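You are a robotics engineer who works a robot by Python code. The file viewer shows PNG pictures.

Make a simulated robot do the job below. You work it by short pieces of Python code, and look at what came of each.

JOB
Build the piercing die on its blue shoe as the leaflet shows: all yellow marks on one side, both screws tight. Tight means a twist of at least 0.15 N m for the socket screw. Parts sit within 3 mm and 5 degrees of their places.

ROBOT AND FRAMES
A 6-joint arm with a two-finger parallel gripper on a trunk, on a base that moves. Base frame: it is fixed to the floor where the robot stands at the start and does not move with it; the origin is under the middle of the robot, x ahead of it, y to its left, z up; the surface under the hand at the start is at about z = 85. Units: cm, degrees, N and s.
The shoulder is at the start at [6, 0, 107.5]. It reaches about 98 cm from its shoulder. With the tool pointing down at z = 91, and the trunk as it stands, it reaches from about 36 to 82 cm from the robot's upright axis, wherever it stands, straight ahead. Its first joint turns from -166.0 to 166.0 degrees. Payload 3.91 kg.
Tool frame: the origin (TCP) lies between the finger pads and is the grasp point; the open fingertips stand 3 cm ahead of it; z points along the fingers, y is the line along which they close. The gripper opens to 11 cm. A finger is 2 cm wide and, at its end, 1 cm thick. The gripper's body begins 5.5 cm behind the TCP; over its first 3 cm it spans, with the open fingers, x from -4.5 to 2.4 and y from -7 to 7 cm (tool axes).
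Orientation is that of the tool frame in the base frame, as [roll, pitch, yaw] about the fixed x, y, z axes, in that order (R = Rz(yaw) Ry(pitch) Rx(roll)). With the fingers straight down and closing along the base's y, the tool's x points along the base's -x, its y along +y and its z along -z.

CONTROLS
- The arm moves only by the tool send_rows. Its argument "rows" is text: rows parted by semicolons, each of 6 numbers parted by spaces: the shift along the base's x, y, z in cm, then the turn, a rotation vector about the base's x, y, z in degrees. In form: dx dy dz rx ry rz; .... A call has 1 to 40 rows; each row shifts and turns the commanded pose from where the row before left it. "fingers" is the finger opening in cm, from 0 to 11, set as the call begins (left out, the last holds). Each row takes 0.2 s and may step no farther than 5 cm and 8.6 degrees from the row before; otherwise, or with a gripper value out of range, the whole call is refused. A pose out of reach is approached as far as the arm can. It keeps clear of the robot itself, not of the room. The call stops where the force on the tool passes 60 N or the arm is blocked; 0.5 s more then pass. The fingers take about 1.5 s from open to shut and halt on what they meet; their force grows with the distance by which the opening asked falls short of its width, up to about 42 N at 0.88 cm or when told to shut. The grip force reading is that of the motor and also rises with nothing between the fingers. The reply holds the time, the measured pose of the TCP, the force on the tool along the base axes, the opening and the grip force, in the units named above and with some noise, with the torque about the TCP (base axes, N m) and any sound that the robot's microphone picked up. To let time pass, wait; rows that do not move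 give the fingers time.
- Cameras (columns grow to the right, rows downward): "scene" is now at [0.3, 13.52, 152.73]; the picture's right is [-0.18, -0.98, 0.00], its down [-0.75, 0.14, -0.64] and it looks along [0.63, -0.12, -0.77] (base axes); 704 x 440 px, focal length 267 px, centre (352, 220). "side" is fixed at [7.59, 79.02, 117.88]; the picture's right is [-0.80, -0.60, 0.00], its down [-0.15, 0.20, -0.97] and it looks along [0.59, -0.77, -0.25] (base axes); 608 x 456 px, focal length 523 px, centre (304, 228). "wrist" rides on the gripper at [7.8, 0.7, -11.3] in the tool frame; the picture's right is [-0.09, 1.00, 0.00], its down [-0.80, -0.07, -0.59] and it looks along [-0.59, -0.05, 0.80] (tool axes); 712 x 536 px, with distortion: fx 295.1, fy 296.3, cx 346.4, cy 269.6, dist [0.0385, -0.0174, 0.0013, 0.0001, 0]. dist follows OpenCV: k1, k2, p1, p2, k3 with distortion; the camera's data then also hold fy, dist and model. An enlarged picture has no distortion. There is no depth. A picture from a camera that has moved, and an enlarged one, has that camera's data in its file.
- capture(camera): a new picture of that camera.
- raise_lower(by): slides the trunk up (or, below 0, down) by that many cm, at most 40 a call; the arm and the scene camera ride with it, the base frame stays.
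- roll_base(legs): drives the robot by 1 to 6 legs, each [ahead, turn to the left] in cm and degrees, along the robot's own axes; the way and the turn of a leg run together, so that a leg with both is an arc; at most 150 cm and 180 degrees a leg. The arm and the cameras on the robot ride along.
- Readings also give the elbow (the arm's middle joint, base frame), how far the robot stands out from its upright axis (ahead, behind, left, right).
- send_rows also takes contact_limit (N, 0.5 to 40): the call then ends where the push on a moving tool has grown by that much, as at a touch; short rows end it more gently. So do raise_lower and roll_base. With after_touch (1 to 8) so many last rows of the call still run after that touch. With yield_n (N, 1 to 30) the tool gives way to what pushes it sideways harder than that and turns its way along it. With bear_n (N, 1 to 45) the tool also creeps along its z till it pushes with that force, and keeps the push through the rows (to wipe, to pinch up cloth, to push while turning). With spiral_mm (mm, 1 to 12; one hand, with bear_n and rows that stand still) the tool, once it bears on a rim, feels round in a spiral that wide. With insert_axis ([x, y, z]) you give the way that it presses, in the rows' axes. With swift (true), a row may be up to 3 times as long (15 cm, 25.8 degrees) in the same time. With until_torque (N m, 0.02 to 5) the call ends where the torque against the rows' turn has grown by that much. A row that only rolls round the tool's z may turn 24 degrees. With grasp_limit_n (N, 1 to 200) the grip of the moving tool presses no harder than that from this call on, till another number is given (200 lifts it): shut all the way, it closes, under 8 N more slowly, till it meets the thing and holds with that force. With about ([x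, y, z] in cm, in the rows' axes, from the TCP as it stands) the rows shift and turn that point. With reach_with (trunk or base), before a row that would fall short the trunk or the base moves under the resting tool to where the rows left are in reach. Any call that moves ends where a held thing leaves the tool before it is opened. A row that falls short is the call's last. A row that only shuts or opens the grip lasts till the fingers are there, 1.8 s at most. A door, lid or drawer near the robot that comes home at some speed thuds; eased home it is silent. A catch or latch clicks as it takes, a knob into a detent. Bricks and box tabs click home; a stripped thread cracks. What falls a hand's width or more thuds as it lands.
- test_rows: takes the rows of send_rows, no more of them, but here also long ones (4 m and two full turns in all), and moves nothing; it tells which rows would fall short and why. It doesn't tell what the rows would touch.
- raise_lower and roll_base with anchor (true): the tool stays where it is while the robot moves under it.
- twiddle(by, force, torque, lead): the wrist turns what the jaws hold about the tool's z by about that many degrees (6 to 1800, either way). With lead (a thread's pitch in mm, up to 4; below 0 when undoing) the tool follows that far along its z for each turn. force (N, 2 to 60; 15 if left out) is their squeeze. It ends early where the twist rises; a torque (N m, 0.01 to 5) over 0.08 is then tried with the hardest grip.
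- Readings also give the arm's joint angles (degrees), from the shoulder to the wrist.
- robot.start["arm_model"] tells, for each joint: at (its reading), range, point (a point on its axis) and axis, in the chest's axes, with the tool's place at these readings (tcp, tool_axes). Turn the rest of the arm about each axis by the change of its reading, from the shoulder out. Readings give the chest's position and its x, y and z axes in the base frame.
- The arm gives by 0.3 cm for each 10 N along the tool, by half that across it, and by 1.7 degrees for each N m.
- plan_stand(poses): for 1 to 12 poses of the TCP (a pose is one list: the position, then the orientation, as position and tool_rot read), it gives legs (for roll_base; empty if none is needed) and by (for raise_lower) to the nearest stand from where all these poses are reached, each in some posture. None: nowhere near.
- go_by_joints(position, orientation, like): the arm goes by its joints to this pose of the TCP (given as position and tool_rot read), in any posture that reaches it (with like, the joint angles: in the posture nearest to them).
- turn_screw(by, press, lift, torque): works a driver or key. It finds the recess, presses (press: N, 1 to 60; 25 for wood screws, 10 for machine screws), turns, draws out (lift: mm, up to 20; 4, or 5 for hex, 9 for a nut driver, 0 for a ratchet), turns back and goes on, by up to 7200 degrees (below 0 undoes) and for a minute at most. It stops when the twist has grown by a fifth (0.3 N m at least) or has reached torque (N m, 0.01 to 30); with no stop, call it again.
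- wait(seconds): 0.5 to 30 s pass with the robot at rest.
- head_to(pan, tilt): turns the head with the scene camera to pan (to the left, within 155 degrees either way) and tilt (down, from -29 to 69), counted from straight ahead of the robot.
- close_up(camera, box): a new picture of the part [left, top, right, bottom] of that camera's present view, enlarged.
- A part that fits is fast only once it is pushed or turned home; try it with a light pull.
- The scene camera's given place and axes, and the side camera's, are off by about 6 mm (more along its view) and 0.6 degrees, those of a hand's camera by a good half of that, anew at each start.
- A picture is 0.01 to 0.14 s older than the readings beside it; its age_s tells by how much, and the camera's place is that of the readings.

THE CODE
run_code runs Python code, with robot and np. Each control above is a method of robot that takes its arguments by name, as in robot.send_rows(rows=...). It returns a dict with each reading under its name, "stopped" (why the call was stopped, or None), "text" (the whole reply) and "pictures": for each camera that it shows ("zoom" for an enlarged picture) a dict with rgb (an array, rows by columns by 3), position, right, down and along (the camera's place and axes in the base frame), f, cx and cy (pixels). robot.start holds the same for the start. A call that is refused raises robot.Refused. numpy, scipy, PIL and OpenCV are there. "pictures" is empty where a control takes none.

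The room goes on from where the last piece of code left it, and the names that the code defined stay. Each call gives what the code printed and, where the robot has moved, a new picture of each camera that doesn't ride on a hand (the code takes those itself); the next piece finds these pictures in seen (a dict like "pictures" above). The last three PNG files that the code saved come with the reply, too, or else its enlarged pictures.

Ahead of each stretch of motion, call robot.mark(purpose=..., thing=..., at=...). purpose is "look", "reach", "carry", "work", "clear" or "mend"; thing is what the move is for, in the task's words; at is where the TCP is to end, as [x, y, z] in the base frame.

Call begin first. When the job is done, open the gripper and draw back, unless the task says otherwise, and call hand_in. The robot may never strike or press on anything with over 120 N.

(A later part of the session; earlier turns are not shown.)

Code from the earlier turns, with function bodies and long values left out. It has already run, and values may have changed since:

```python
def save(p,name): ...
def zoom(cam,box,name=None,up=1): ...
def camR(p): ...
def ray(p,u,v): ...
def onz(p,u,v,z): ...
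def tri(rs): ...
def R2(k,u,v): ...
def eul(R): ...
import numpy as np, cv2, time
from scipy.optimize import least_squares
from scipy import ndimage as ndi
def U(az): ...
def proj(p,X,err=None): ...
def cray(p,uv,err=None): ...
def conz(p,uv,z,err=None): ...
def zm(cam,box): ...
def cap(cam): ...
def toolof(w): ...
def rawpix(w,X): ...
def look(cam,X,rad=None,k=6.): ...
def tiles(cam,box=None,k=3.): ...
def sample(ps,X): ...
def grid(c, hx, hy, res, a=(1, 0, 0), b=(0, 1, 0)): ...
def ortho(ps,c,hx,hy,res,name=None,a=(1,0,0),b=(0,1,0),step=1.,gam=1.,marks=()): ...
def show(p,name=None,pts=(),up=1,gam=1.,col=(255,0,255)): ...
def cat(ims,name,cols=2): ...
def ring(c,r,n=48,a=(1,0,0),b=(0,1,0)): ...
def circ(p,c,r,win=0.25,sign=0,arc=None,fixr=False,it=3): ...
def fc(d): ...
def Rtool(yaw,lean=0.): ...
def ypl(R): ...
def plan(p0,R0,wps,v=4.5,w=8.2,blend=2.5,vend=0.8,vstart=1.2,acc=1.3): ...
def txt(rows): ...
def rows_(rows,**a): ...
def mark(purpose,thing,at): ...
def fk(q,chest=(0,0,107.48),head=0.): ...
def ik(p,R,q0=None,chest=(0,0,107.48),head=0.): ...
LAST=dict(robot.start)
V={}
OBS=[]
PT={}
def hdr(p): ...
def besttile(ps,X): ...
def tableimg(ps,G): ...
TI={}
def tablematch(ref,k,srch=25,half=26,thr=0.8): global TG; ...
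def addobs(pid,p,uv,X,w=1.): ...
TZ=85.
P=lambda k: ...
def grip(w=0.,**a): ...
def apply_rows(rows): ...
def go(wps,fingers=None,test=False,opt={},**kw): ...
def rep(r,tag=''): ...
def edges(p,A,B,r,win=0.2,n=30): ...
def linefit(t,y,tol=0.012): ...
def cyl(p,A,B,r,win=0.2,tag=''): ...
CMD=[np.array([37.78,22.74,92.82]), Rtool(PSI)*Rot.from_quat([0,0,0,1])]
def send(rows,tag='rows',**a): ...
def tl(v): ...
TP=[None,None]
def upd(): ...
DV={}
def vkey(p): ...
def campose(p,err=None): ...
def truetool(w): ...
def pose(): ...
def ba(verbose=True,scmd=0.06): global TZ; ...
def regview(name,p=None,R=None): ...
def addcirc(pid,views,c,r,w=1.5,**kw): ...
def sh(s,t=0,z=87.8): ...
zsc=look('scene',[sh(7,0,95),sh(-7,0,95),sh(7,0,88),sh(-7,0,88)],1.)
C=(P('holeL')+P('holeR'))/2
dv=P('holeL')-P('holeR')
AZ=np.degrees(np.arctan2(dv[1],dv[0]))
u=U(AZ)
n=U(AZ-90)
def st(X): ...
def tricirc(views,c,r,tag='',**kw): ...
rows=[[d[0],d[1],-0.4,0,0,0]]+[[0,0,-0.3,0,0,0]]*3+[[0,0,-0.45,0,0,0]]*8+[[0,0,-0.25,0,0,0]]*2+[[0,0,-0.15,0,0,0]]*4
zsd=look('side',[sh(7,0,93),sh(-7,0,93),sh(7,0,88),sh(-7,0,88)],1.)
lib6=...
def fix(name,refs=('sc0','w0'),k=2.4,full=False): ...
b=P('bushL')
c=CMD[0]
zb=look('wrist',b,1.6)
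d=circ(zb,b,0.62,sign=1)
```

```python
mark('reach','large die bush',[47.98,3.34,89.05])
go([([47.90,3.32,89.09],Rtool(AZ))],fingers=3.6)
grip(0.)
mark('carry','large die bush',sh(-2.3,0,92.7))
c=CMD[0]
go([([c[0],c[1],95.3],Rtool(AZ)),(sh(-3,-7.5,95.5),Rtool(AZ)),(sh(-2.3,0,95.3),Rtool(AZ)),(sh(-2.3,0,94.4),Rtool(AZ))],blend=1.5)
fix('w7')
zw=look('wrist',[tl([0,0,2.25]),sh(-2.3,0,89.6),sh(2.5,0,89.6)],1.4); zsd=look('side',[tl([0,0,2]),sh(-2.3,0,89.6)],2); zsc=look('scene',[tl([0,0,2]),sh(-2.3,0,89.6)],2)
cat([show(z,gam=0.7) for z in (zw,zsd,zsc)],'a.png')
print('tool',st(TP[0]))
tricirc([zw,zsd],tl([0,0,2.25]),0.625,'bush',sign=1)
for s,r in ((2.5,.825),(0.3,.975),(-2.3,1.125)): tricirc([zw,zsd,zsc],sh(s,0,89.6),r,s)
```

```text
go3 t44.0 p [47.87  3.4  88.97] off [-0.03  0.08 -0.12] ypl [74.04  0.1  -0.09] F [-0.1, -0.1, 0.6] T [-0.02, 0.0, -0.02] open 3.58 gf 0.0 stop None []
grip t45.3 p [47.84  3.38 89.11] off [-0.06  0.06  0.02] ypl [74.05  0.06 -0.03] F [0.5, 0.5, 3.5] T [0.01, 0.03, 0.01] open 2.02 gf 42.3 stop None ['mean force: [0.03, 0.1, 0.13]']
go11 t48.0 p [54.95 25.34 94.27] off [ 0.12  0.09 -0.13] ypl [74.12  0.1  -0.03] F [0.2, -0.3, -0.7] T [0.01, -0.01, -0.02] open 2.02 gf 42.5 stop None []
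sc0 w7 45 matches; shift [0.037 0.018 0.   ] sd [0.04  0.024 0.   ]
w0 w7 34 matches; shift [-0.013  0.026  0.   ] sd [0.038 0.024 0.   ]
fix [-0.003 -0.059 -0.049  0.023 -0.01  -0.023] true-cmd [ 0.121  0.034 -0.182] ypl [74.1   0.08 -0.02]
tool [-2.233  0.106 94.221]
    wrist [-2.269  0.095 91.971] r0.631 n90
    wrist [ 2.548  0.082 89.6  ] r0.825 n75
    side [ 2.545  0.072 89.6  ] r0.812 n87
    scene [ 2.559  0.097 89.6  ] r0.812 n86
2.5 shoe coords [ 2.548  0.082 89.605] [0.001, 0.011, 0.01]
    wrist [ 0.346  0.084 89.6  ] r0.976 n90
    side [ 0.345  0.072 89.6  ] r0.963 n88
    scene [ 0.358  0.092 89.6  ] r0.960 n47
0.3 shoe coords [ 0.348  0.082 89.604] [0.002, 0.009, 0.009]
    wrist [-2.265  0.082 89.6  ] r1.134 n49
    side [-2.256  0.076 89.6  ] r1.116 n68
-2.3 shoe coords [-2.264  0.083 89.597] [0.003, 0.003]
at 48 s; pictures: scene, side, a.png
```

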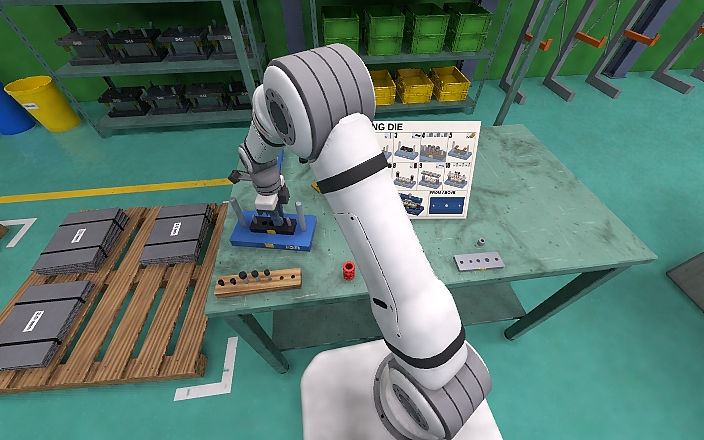

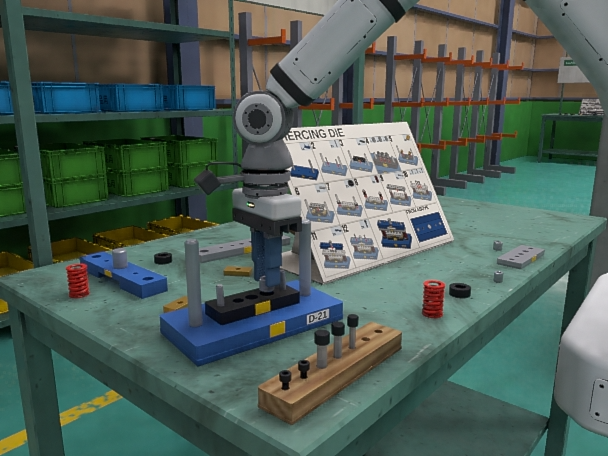

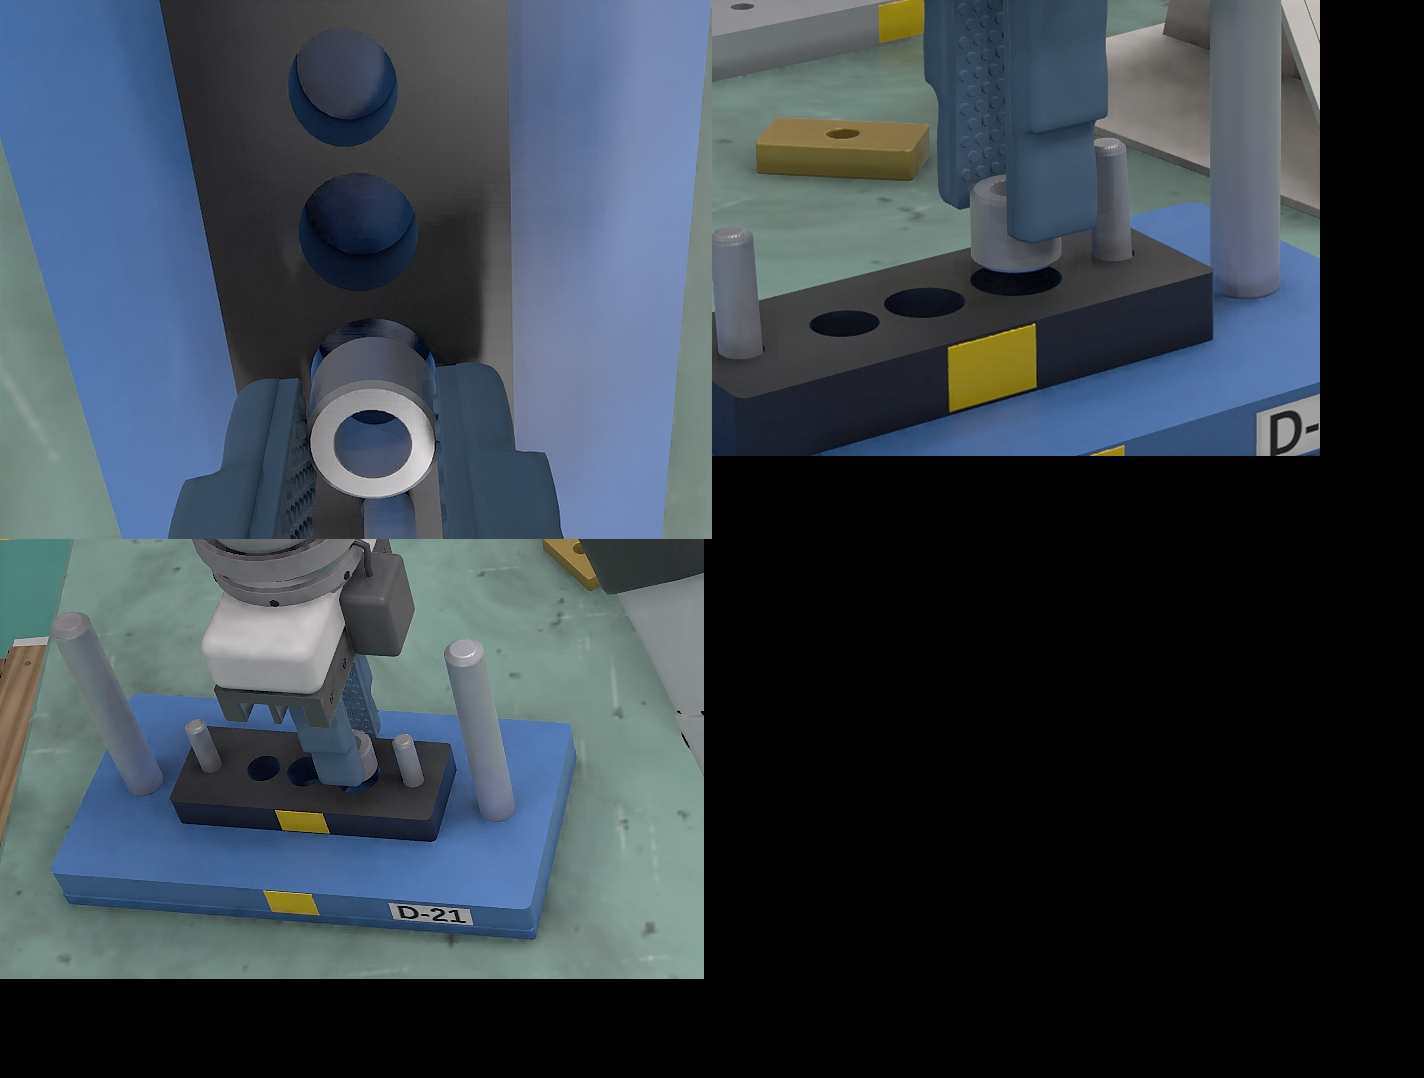

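```python
r=send([[0,0,-0.3,0,0,0]]*5,contact_limit=5)
if not r['stopped']:
    mark('clear','large die bush',sh(-2.3,0,95.5))
    grip(3.4)
zw=look('wrist',[sh(-2.3,0,89.6),sh(2.5,0,89.6)],1.4); zsd=look('side',[sh(-2.3,0,89.6)],2)
cat([show(z,gam=0.7) for z in (zw,zsd)],'a.png')
```

```text
rows5 t49.4 p [54.8  25.18 92.93] off [-0.02 -0.07  0.03] ypl [74.11  0.13 -0.1 ] F [-0.2, 0.5, -0.8] T [0.02, 0.0, -0.01] open 2.02 gf 42.2 stop None []
grip t50.1 p [54.81 25.18 92.91] off [-0.01 -0.07  0.01] ypl [74.11  0.13 -0.1 ] F [0.4, -0.7, -1.1] T [0.02, 0.01, 0.0] open 3.44 gf 0.0 stop None ['mean force: [-0.42, -0.16, -0.38]']
at 50 s; pictures: scene, side, a.png
```

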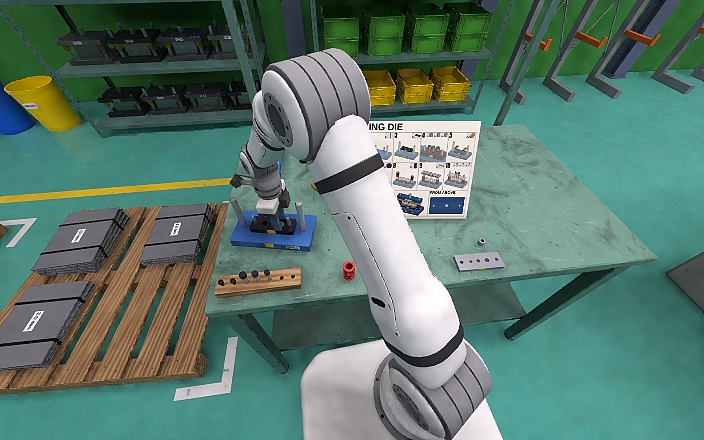

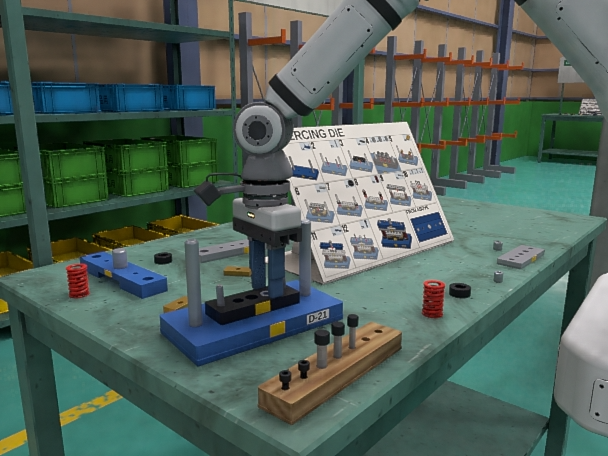

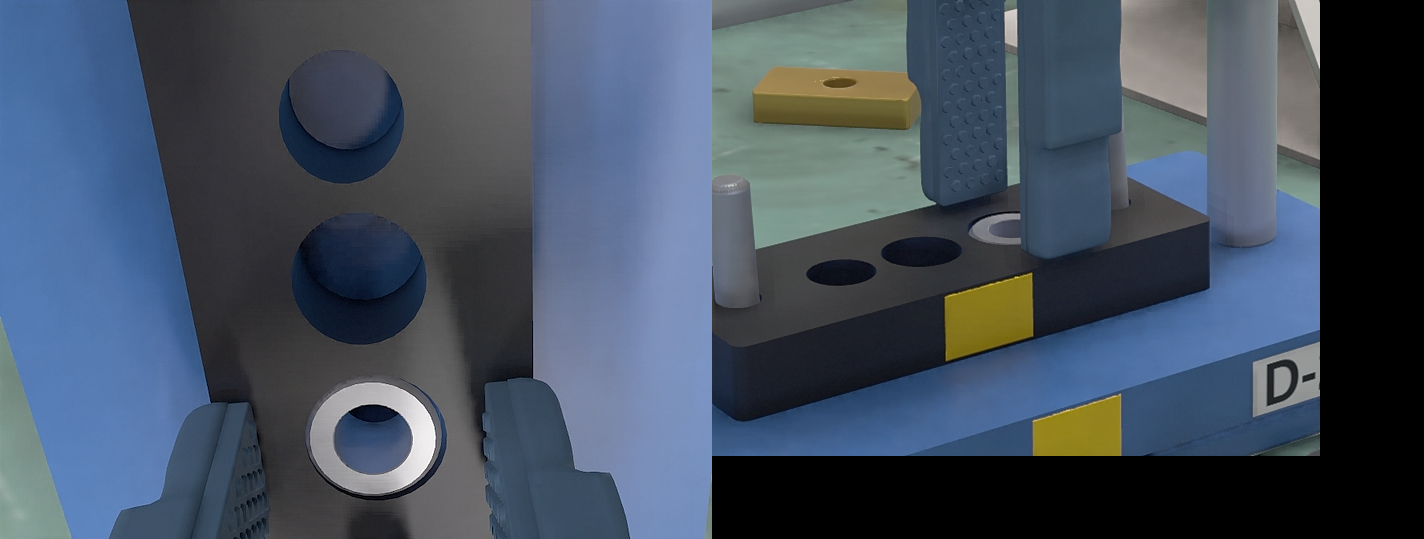

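```python
b=P('bushM'); b[2]=86.8
d=circ(besttile(V['w0'],b)[1],b,0.525,sign=1); print(P('bushM'),fc(d)); bM=d['c']
b=P('bushS'); b[2]=86.8
d=circ(besttile(V['sc0'],b)[1],b,0.425,sign=1); print(P('bushS'),fc(d)); bS=d['c']
mark('reach','medium die bush',[bM[0],bM[1],89.05])
c=CMD[0]
go([([c[0],c[1],95.5],Rtool(AZ)),(sh(-3,-7.5,96),Rtool(AZ)),([bM[0],bM[1],93.5],Rtool(AZ)),([bM[0],bM[1],89.1],Rtool(AZ))],blend=1.8)
p,R=upd(); zb=look('wrist',bM,1.6); d=circ(zb,bM,0.525,sign=1); rel=R.inv().apply(d['c']-p); print(fc(d),rel)
assert abs(rel[0])<0.3 and abs(rel[1])<0.3
grip(0.)
mark('carry','medium die bush',sh(0.35,0.08,92.7))
c=CMD[0]
go([([c[0],c[1],94.5],Rtool(AZ)),(sh(-4,-8.5,95.8),Rtool(AZ)),(sh(0.3,-4,95.5),Rtool(AZ)),(sh(0.33,0.02,95.3),Rtool(AZ)),(sh(0.33,0.02,94.4),Rtool(AZ))],blend=1.5)
fix('w8')
zw=look('wrist',[tl([0,0,2.25]),sh(0.3,0,89.6),sh(2.5,0,89.6)],1.4); zsd=look('side',[tl([0,0,2]),sh(0.3,0,89.6)],2); zsc=look('scene',[tl([0,0,2]),sh(0.3,0,89.6)],2)
cat([show(z,gam=0.7) for z in (zw,zsd)],'a.png')
print('tool',st(TP[0]))
tricirc([zw],tl([0,0,2.25]),0.525,'bush',sign=1)
cyl(zsd,tl([0,0,3.3]),tl([0,0,3.9]),0.95)
for s,r in ((2.55,.825),(0.35,.975)): tricirc([zw,zsd,zsc],sh(s,0.08,89.6),r,s)
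```

```text
[ 39.642 -33.814  86.813] [ 39.641 -33.829  86.8  ] r0.517 n90 e0.005
[ 33.175 -13.414  86.801] [ 33.161 -13.422  86.8  ] r0.419 n87 e0.009
go20 t54.5 p [ 39.64 -34.12  89.04] off [-0.   -0.28 -0.05] ypl [74.13  0.09 -0.07] F [0.8, -0.4, 0.5] T [-0.01, -0.03, 0.0] open 3.44 gf 0.1 stop None []
[ 39.693 -33.982  86.8  ] r0.520 n87 e0.002 [0.144 0.013 2.242]
grip t55.2 p [ 39.66 -34.12  89.03] off [ 0.01 -0.28 -0.06] ypl [74.14  0.1  -0.06] F [-0.4, 0.1, 0.0] T [-0.03, 0.03, -0.01] open 1.72 gf 42.1 stop None ['mean force: [-0.21, -0.1, 0.29]']
go20 t59.6 p [55.52 27.88 94.31] off [-0.05  0.11 -0.1 ] ypl [74.22  0.11 -0.22] F [0.6, 0.0, 0.0] T [0.02, -0.01, 0.03] open 1.72 gf 42.5 stop None []
sc0 w8 41 matches; shift [-0.17  -0.019  0.   ] sd [0.036 0.026 0.   ]
w0 w8 29 matches; shift [-0.229 -0.045  0.   ] sd [0.04  0.046 0.   ]
fix [ 0.142  0.036 -0.041  0.    -0.14  -0.092] true-cmd [ 0.111  0.152 -0.146] ypl [74.13  0.07 -0.08]
tool [ 0.503  0.081 94.26 ]
    wrist [ 0.625  0.062 92.01 ] r0.537 n90
 side dir [-0.73 -0.69  0.  ] offA -0.096 offB -0.137 r 0.962 n 16
    wrist [ 2.546  0.084 89.6  ] r0.827 n90
    side [ 2.546  0.069 89.6  ] r0.812 n89
    scene [ 2.546  0.098 89.6  ] r0.826 n38
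2.55 shoe coords [ 2.543  0.087 89.599] [0.004, 0.008, 0.01]
    wrist [ 0.232  0.081 89.6  ] r1.082 n37
    side [ 0.346  0.076 89.6  ] r0.963 n74
    scene [ 0.358  0.088 89.6  ] r0.967 n45
0.35 shoe coords [ 0.316  0.075 89.63 ] [0.063, 0.042, 0.03]
at 60 s; pictures: scene, side, a.png
```

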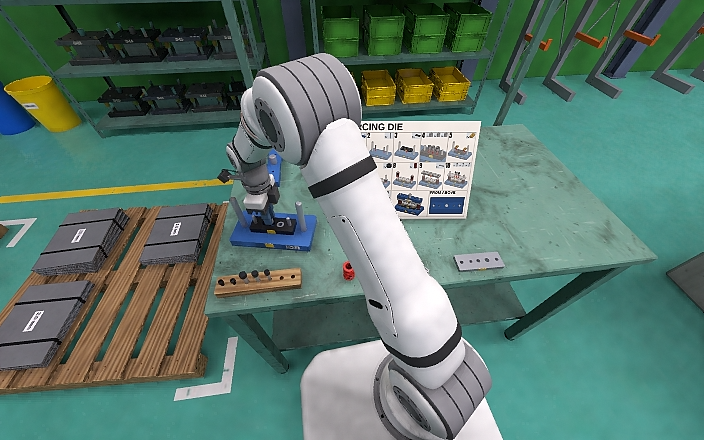

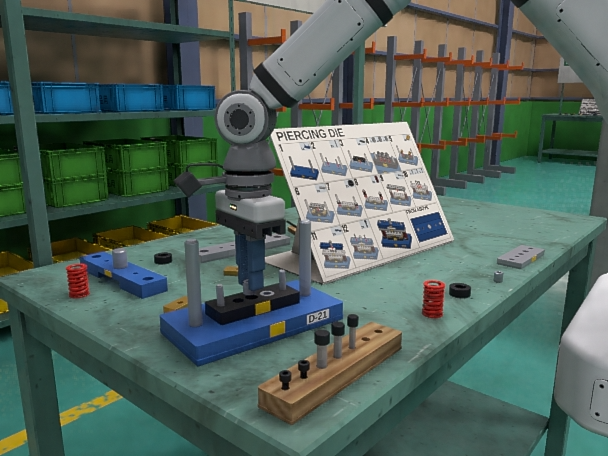

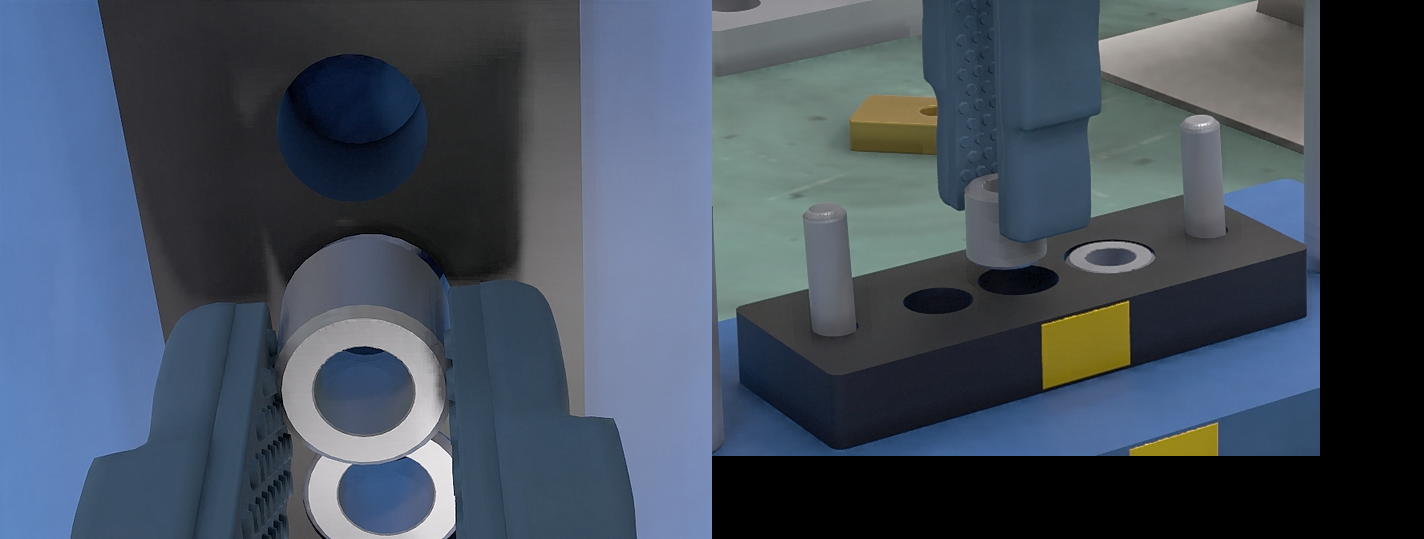

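```python
d=-0.27*u+0.02*n
r=send([[d[0],d[1],-0.15,0,0,0],[0,0,-0.2,0,0,0]]+[[0,0,-0.3,0,0,0]]*4,contact_limit=5)
if not r['stopped']:
    mark('clear','medium die bush',sh(0.3,0,95.5))
    grip(3.0)
zw=look('wrist',[sh(-2.3,0,89.6),sh(2.5,0,89.6)],1.4); zsd=look('side',[sh(0,0,89.6)],2)
cat([show(z,gam=0.7) for z in (zw,zsd)],'a.png')
```

```text
rows6 t61.2 p [55.4  27.61 92.7 ] off [-0.11  0.1  -0.16] ypl [74.1   0.14 -0.17] F [-0.2, 0.0, -1.0] T [0.01, 0.0, 0.02] open 1.72 gf 41.9 stop None []
grip t61.9 p [55.4  27.6  92.68] off [-0.1   0.09 -0.17] ypl [74.1   0.16 -0.19] F [-0.5, 0.0, -0.4] T [0.01, -0.01, -0.02] open 3.04 gf 0.1 stop None ['mean force: [-0.29, 0.11, 0.04]']
at 62 s; pictures: scene, side, a.png
```

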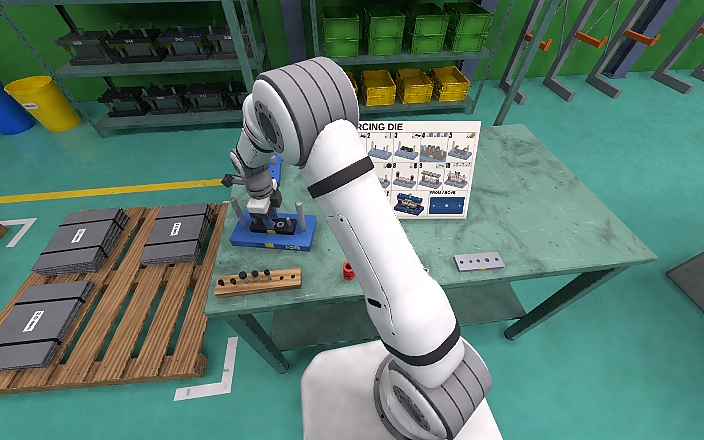

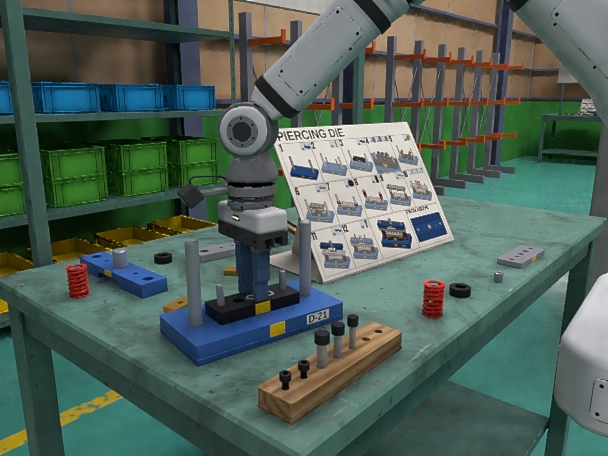

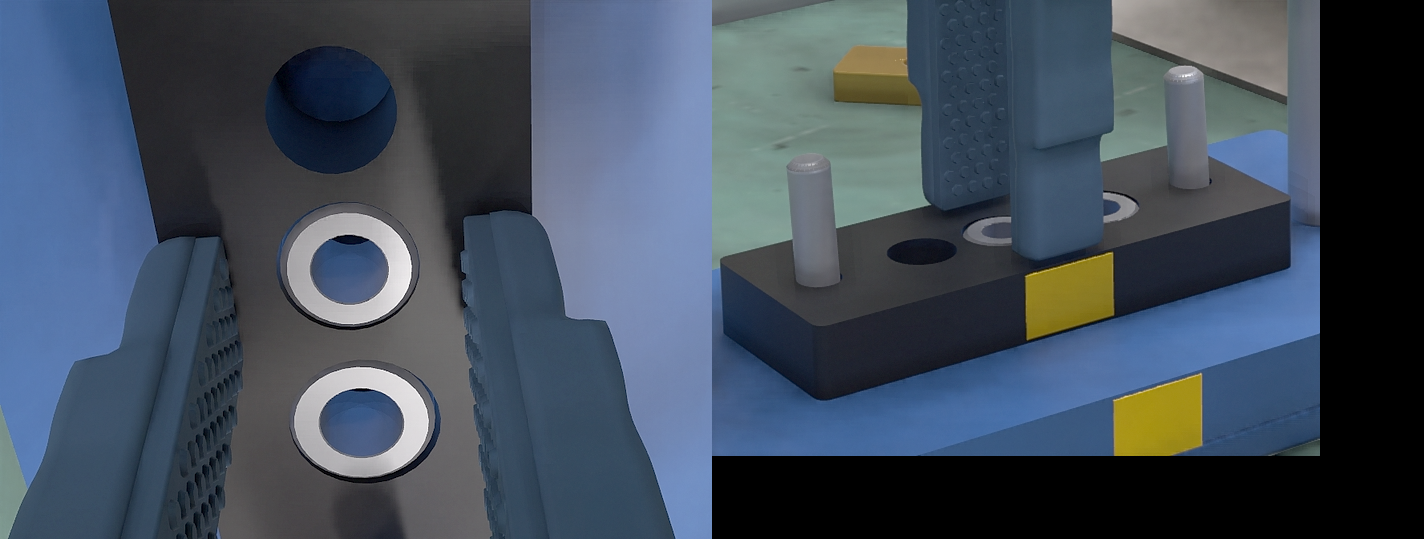

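```python
c=CMD[0]
wps=[([c[0],c[1],95.5],Rtool(AZ)),(sh(-1,-7.5,96),Rtool(AZ)),([bS[0],bS[1]+0.08,94],Rtool(AZ)),([bS[0],bS[1]+0.08,89.1],Rtool(AZ))]
rows,pk,Rk=plan(CMD[0],CMD[1],wps,blend=1.8)
t=robot.test_rows(rows=txt(rows)); print(t['text'])
print(ik(np.array([bS[0],bS[1],89.1]),Rtool(AZ),[25,20,0,130,0,30,80]))
```

```text
every row is in reach
(array([ 26.277,  18.836,   0.   , 145.194,  -0.027,  15.985,  79.691]), 2.1948390256595366e-12)
at 62 s; pictures: scene, side
```

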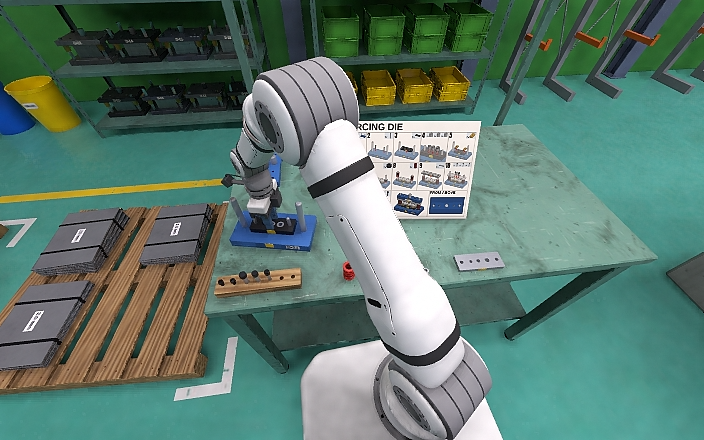

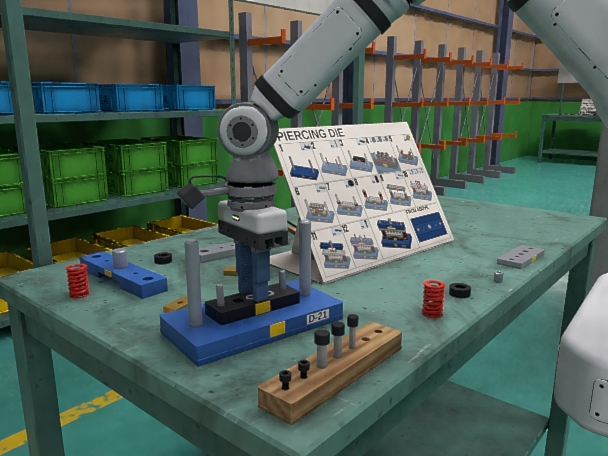

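```python
mark('reach','small die bush',[bS[0],bS[1],89.05])
go(wps,blend=1.8)
p,R=upd(); zb=look('wrist',bS,1.6); d=circ(zb,bS,0.425,sign=1); rel=R.inv().apply(d['c']-p); print(fc(d),rel,LAST['chest position'])
assert abs(rel[0])<0.3 and abs(rel[1])<0.3
grip(0.)
mark('carry','small die bush',sh(2.55,0.08,92.7))
c=CMD[0]; s0=2.55-rel[0]-0.12
go([([c[0],c[1],95.0],Rtool(AZ)),(sh(-3,-8.5,96),Rtool(AZ)),(sh(2.0,-4.5,95.5),Rtool(AZ)),(sh(s0,0.02,95.3),Rtool(AZ)),(sh(s0,0.02,94.4),Rtool(AZ))],blend=1.5)
fix('w9')
zw=look('wrist',[tl([0,0,2.25]),sh(2.5,0,89.6)],1.4); zsd=look('side',[tl([0,0,2]),sh(2.5,0,89.6)],2); zsc=look('scene',[tl([0,0,2]),sh(2.5,0,89.6)],2)
cat([show(z,gam=0.7) for z in (zw,zsd)],'a.png')
print('tool',st(TP[0]))
tricirc([zw],tl([0,0,2.25]),0.425,'bush',sign=1)
cyl(zsd,tl([0,0,3.3]),tl([0,0,3.9]),0.8)
for s,r in ((2.55,.825),): tricirc([zw,zsd,zsc],sh(s,0.08,89.6),r,s)
```

```text
go16 t65.5 p [ 33.2  -13.35  89.21] off [ 0.04 -0.    0.11] ypl [74.12  0.09 -0.04] F [-0.6, -0.7, -1.1] T [-0.01, -0.02, 0.0] open 3.04 gf 0.1 stop None []
[ 33.168 -13.507  86.8  ] r0.429 n89 e0.009 [-0.157  0.015  2.414] [0.05, -0.05, 107.45]
grip t66.3 p [ 33.2  -13.34  89.19] off [0.04 0.   0.09] ypl [74.13  0.12 -0.03] F [0.6, 0.3, 0.1] T [0.04, 0.02, 0.04] open 1.45 gf 41.9 stop None ['mean force: [0.13, 0.14, 0.03]']
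go17 t70.1 p [56.2  30.09 94.21] off [ 0.01  0.14 -0.2 ] ypl [74.18  0.24 -0.13] F [-0.1, 0.5, -0.2] T [-0.01, 0.02, -0.01] open 1.45 gf 41.7 stop None []
sc0 w9 47 matches; shift [-0.123 -0.086  0.   ] sd [0.045 0.047 0.   ]
w0 w9 35 matches; shift [-0.06  -0.144  0.   ] sd [0.052 0.044 0.   ]
fix [ 0.063  0.121  0.093  0.101 -0.072 -0.039] true-cmd [ 0.083  0.279 -0.12 ] ypl [74.14  0.13 -0.09]
tool [ 2.883  0.025 94.281]
    wrist [ 2.786  0.012 92.031] r0.432 n90
 side dir [-0.71 -0.71  0.  ] offA 0.140 offB 0.116 r 0.800 n 22
    wrist [ 2.402 -0.037 89.6  ] r0.839 n50
    side [ 2.549  0.073 89.6  ] r0.814 n75
    scene [ 2.577  0.096 89.6  ] r0.830 n46
2.55 shoe coords [ 2.525 -0.001 89.682] [0.078, 0.08, 0.026]
at 70 s; pictures: scene, side, a.png
```

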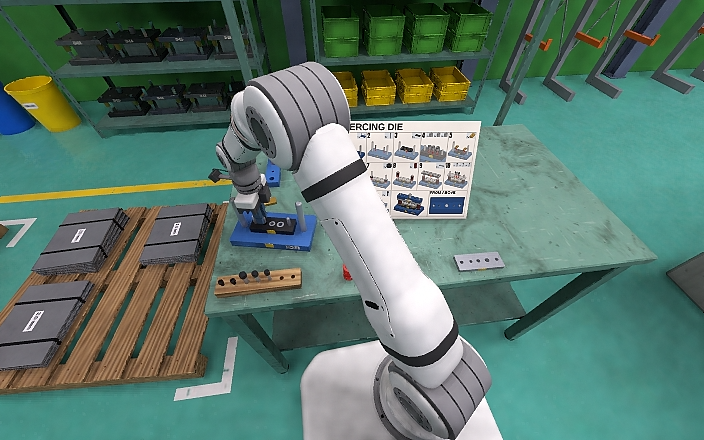

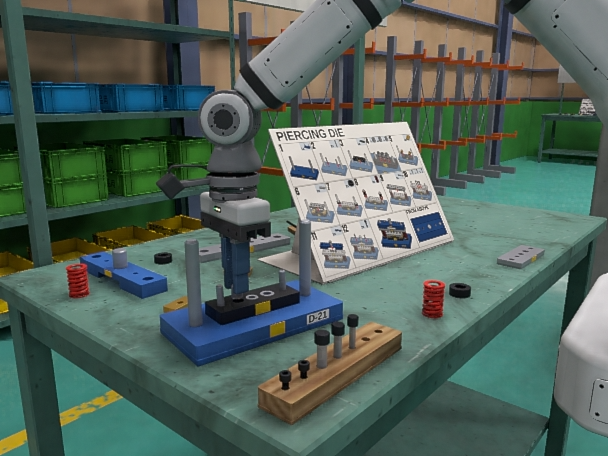

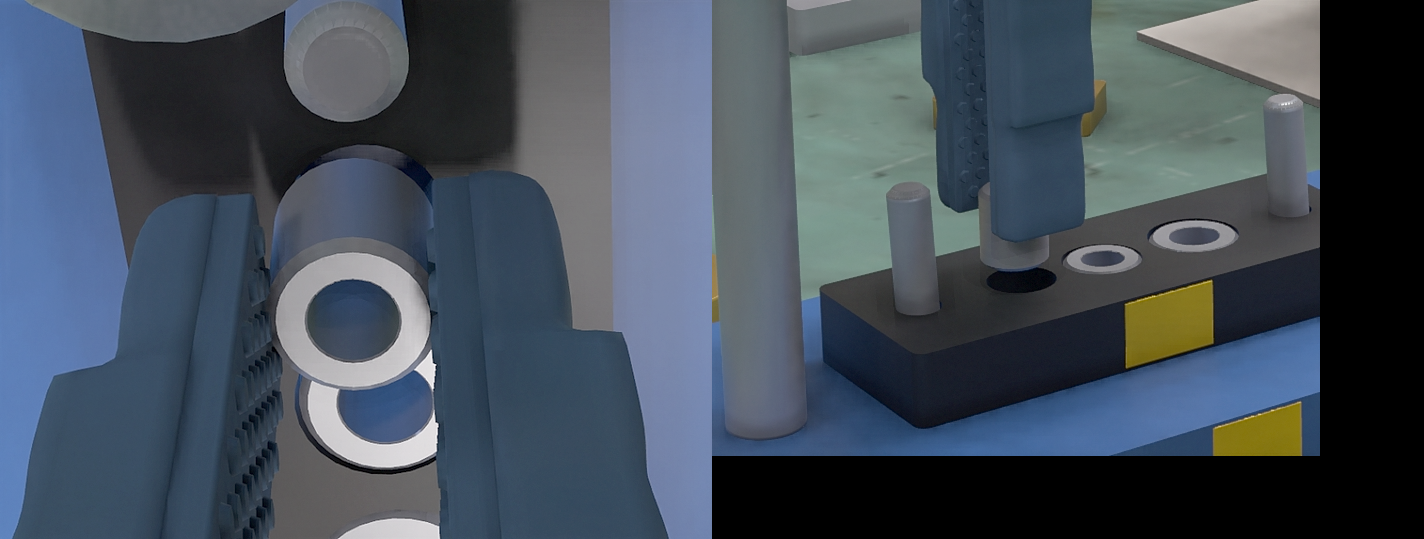

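```python
d=-0.20*u+0.07*n
r=send([[d[0],d[1],-0.15,0,0,0],[0,0,-0.2,0,0,0]]+[[0,0,-0.3,0,0,0]]*4,contact_limit=5)
if not r['stopped']:
    mark('clear','small die bush',sh(2.5,0,95.5))
    grip(2.8)
zw=look('wrist',[sh(-2.3,0,89.6),sh(2.5,0,89.6)],1.4); zsd=look('side',[sh(0,0,89.6)],2)
cat([show(z,gam=0.7) for z in (zw,zsd)],'a.png')
ims=[]
for k in ('br1','br2'):
    b=P(k); b[2]=86.0; print(k,P(k))
    for v in ('w5','w2','w0','sc0'):
        t=besttile(V[v],b)
        if t: print(v,fc(circ(t[1],b,0.525)))
    ims+= [ortho(V[v],b,3.5,3.5,0.015,marks=[(b,0.525)]) for v in ('w5','w2','sc0')]
cat(ims,'b.png',3)
```

```text
rows6 t71.8 p [56.24 29.95 93.45] off [0.04 0.21 0.  ] ypl [74.07  0.04 -0.15] F [-0.5, 2.2, 0.2] T [0.12, 0.02, 0.0] open 1.45 gf 42.3 stop stopped in row 6: the force on the tool changed by as much as was asked ['']
br1 [69.205 29.71  86.023]
w5 [69.236 29.686 86.   ] r0.548 n67 e0.008
w2 [69.219 29.702 86.   ] r0.521 n70 e0.010
w0 [69.209 29.699 86.   ] r0.524 n84 e0.010
sc0 [69.228 29.69  86.   ] r0.504 n63 e0.012
br2 [73.466 12.273 85.991]
w5 [73.464 12.294 86.   ] r0.521 n89 e0.009
w2 [73.466 12.298 86.   ] r0.525 n74 e0.006
w0 [73.463 12.296 86.   ] r0.518 n86 e0.009
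sc0 [73.456 12.294 86.   ] r0.506 n67 e0.011
at 72 s; pictures: scene, side, a.png, b.png
```

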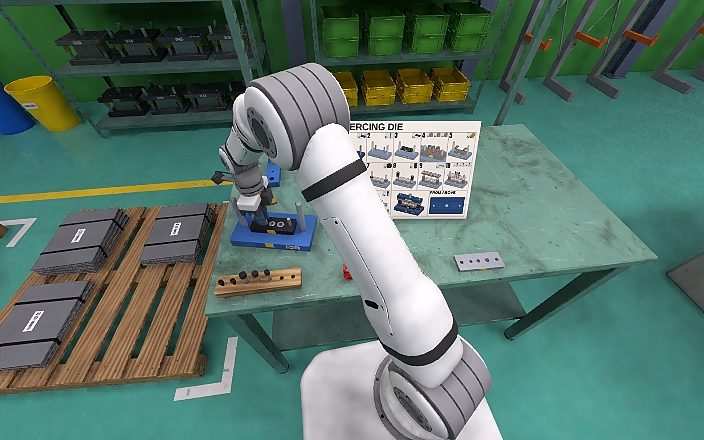

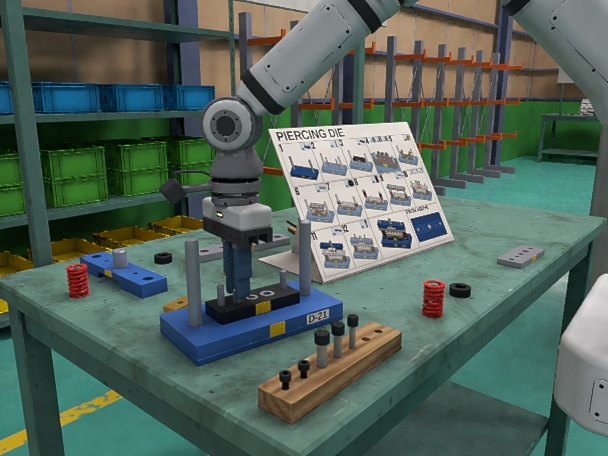

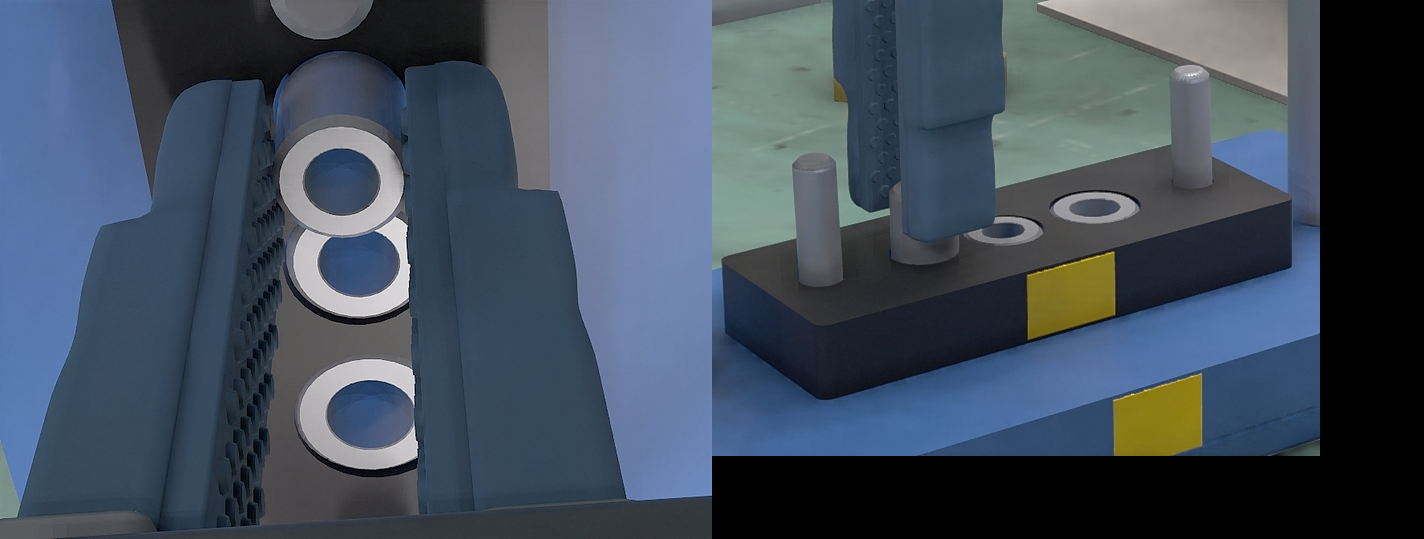

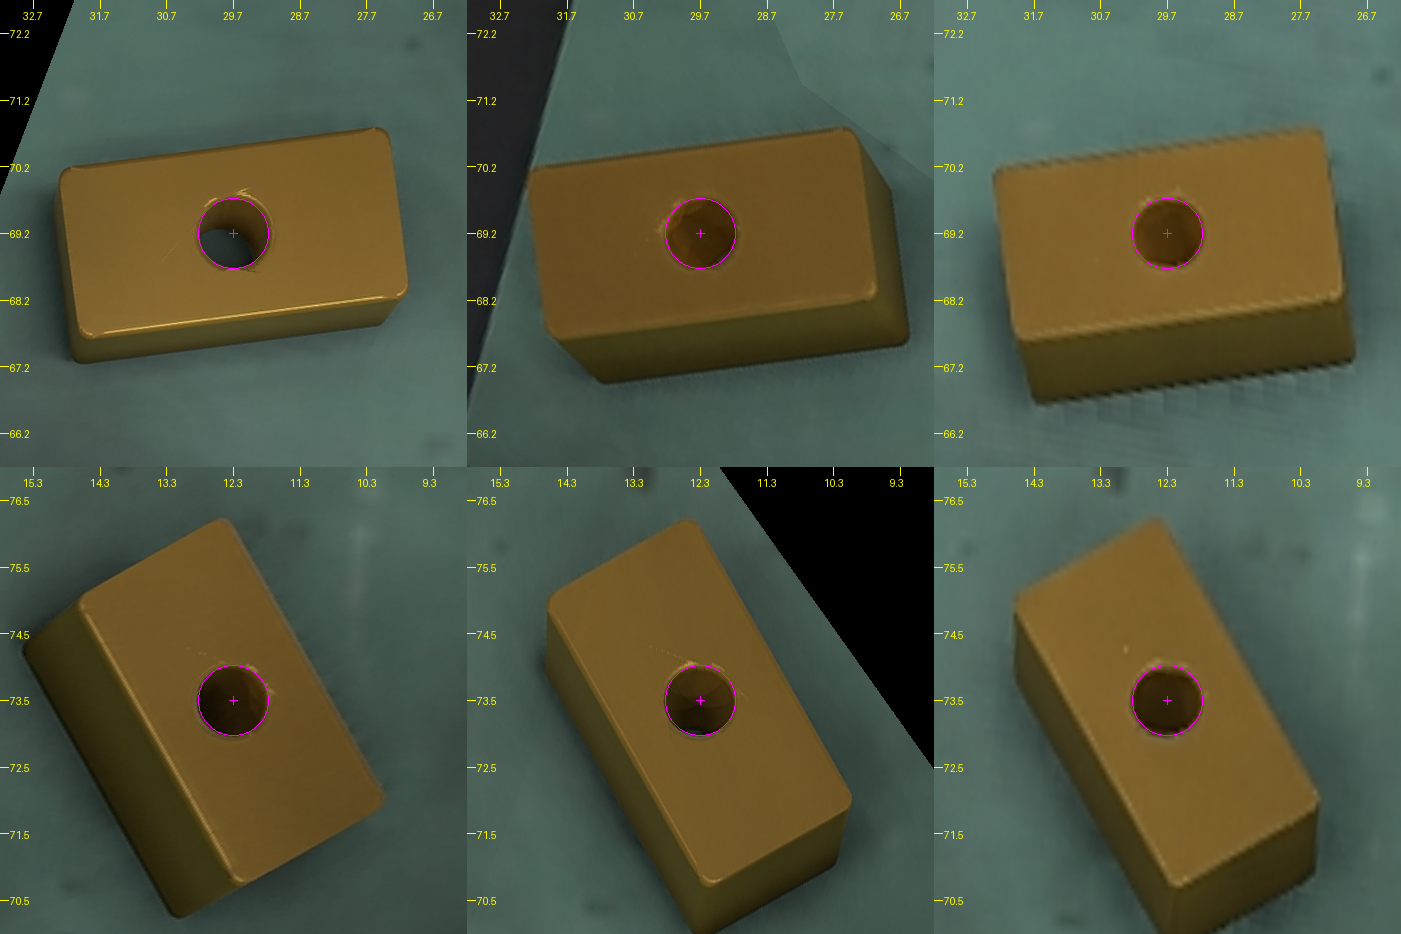

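```python
fix('w10')
print('tool',st(TP[0]),'cmd',st(CMD[0]))
zw=look('wrist',[tl([0,0,2.25]),sh(2.5,0,89.6)],1.0); zsd=look('side',[sh(2.5,0,90)],1)
tricirc([zw],tl([0,0,2.3]),0.425,'bush',sign=1)
tricirc([zw],tl([0,0,2.3]),0.7,'bush',sign=-1)
cyl(zsd,sh(2.55,0.08,90.2),sh(2.55,0.08,89.8),0.8)
print(fk(LAST['joint angles'])[0])
cat([show(z,None,[ring(sh(2.548,0.082,89.6),0.825)],gam=0.7) for z in (zw,zsd)],'a.png')
```

```text
sc0 w10 39 matches; shift [-0.083  0.056  0.   ] sd [0.044 0.024 0.   ]
w0 w10 35 matches; shift [-0.022  0.062  0.   ] sd [0.046 0.018 0.   ]
fix [ 0.023 -0.043  0.047  0.02  -0.038  0.078] true-cmd [0.081 0.17  0.044] ypl [74.15  0.01 -0.12]
tool [ 2.578  0.123 93.489] cmd [ 2.392  0.092 93.445]
    wrist [ 2.455  0.108 91.189] r0.434 n90
    wrist [ 2.458  0.106 91.189] r0.698 n82
 side dir [-0.71 -0.7   0.  ] offA 0.095 offB 0.084 r 0.812 n 19
[56.226 29.764 93.511]
at 72 s; pictures: a.png
```

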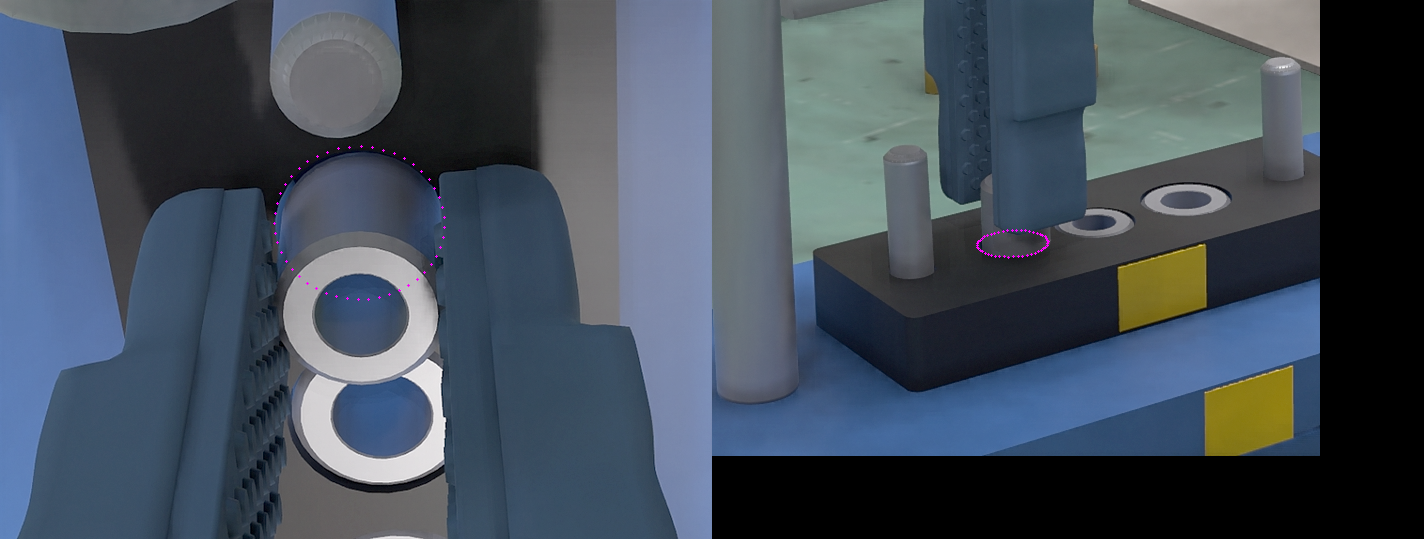

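```python
mark('carry','small die bush',sh(2.5,0.08,92.8))
d=0.12*u
r=send([[d[0],d[1],-0.15,0,0,0],[0,0,-0.25,0,0,0],[0,0,-0.25,0,0,0]],contact_limit=6)
if not r['stopped']:
    mark('clear','small die bush',sh(2.5,0,95.5))
    grip(2.8)
zw=look('wrist',[sh(-2.3,0,89.6),sh(2.5,0,89.6)],1.4); zsd=look('side',[sh(0,0,89.6)],2)
cat([show(z,gam=0.7) for z in (zw,zsd)],'a.png')
def rectfit(p,c,az,hl,hw,win=0.3,sides=(0,1,2,3),frac=0.75,skip=0.):
    """fit a level rectangle's pose: long axis az, half sizes hl, hw"""
    c=np.array(c,float)
    for it in range(2):
        a=U(az); b=U(az+90); Pn=[]
        for k,(nv,tv,h,L) in enumerate(((a,b,hl,hw),(b,a,hw,hl),(-a,b,hl,hw),(-b,a,hw,hl))):
            if k not in sides: continue
            t=np.linspace(-L*frac,L*frac,40); t=t[abs(t)>=skip]; rr=np.arange(h-win,h+win,0.005)
            X=c+t[:,None,None]*tv+rr[None,:,None]*nv; im,ok=sample(p,X)
            G=np.linalg.norm(ndi.gaussian_filter1d(np.sqrt(im+4),3.,axis=1,order=1,mode='nearest'),axis=-1); j=G.argmax(1); y=np.where(ok.all(1),rr[j],np.nan)
            if np.isfinite(y).sum()<8: continue
            cf,nn=linefit(t,y,0.015); sg=1 if np.cross(nv,tv)[2]>0 else -1
            Pn.append((k,cf[1]-h,-sg*np.degrees(np.arctan(cf[0])),nn,L))
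        return [(k,round(float(o),3),round(float(az+d),2),nn) for k,o,d,nn,L in Pn]
print(rectfit(V['w5'],[69.22,29.695,86],97.4,2.5,1.25),rectfit(V['w2'],[69.22,29.695,86],97.4,2.5,1.25))
print(rectfit(V['w5'],[73.463,12.296,86],29.5,2.5,1.25),rectfit(V['w2'],[73.463,12.296,86],29.5,2.5,1.25))
```

```text
rows3 t72.7 p [56.15 30.09 92.99] off [-0.09  0.23  0.19] ypl [74.14  0.18 -0.09] F [-0.5, -0.6, 0.4] T [-0.02, 0.04, 0.0] open 1.45 gf 41.8 stop None []
grip t73.5 p [56.17 30.1  92.95] off [-0.06  0.24  0.15] ypl [74.14  0.19 -0.1 ] F [-0.1, -1.1, -0.6] T [-0.02, -0.01, 0.01] open 2.85 gf 0.0 stop None ['mean force: [-0.01, -0.27, 0.19]']
[(0, 0.013, 97.28, 40), (1, 0.005, 97.35, 40), (2, -0.01, 97.19, 40), (3, 0.053, 97.42, 40)] [(0, 0.008, 97.32, 27), (1, 0.081, 97.29, 40), (2, 0.011, 97.44, 30), (3, 0.055, 97.41, 40)]
[(0, -0.0, 29.42, 40), (1, 0.042, 29.61, 40), (2, 0.004, 29.52, 40), (3, 0.061, 29.59, 36)] [(0, 0.0, 29.67, 40), (1, 0.075, 29.5, 22), (2, 0.009, 29.49, 40), (3, 0.05, 29.58, 40)]
at 74 s; pictures: scene, side, a.png
```

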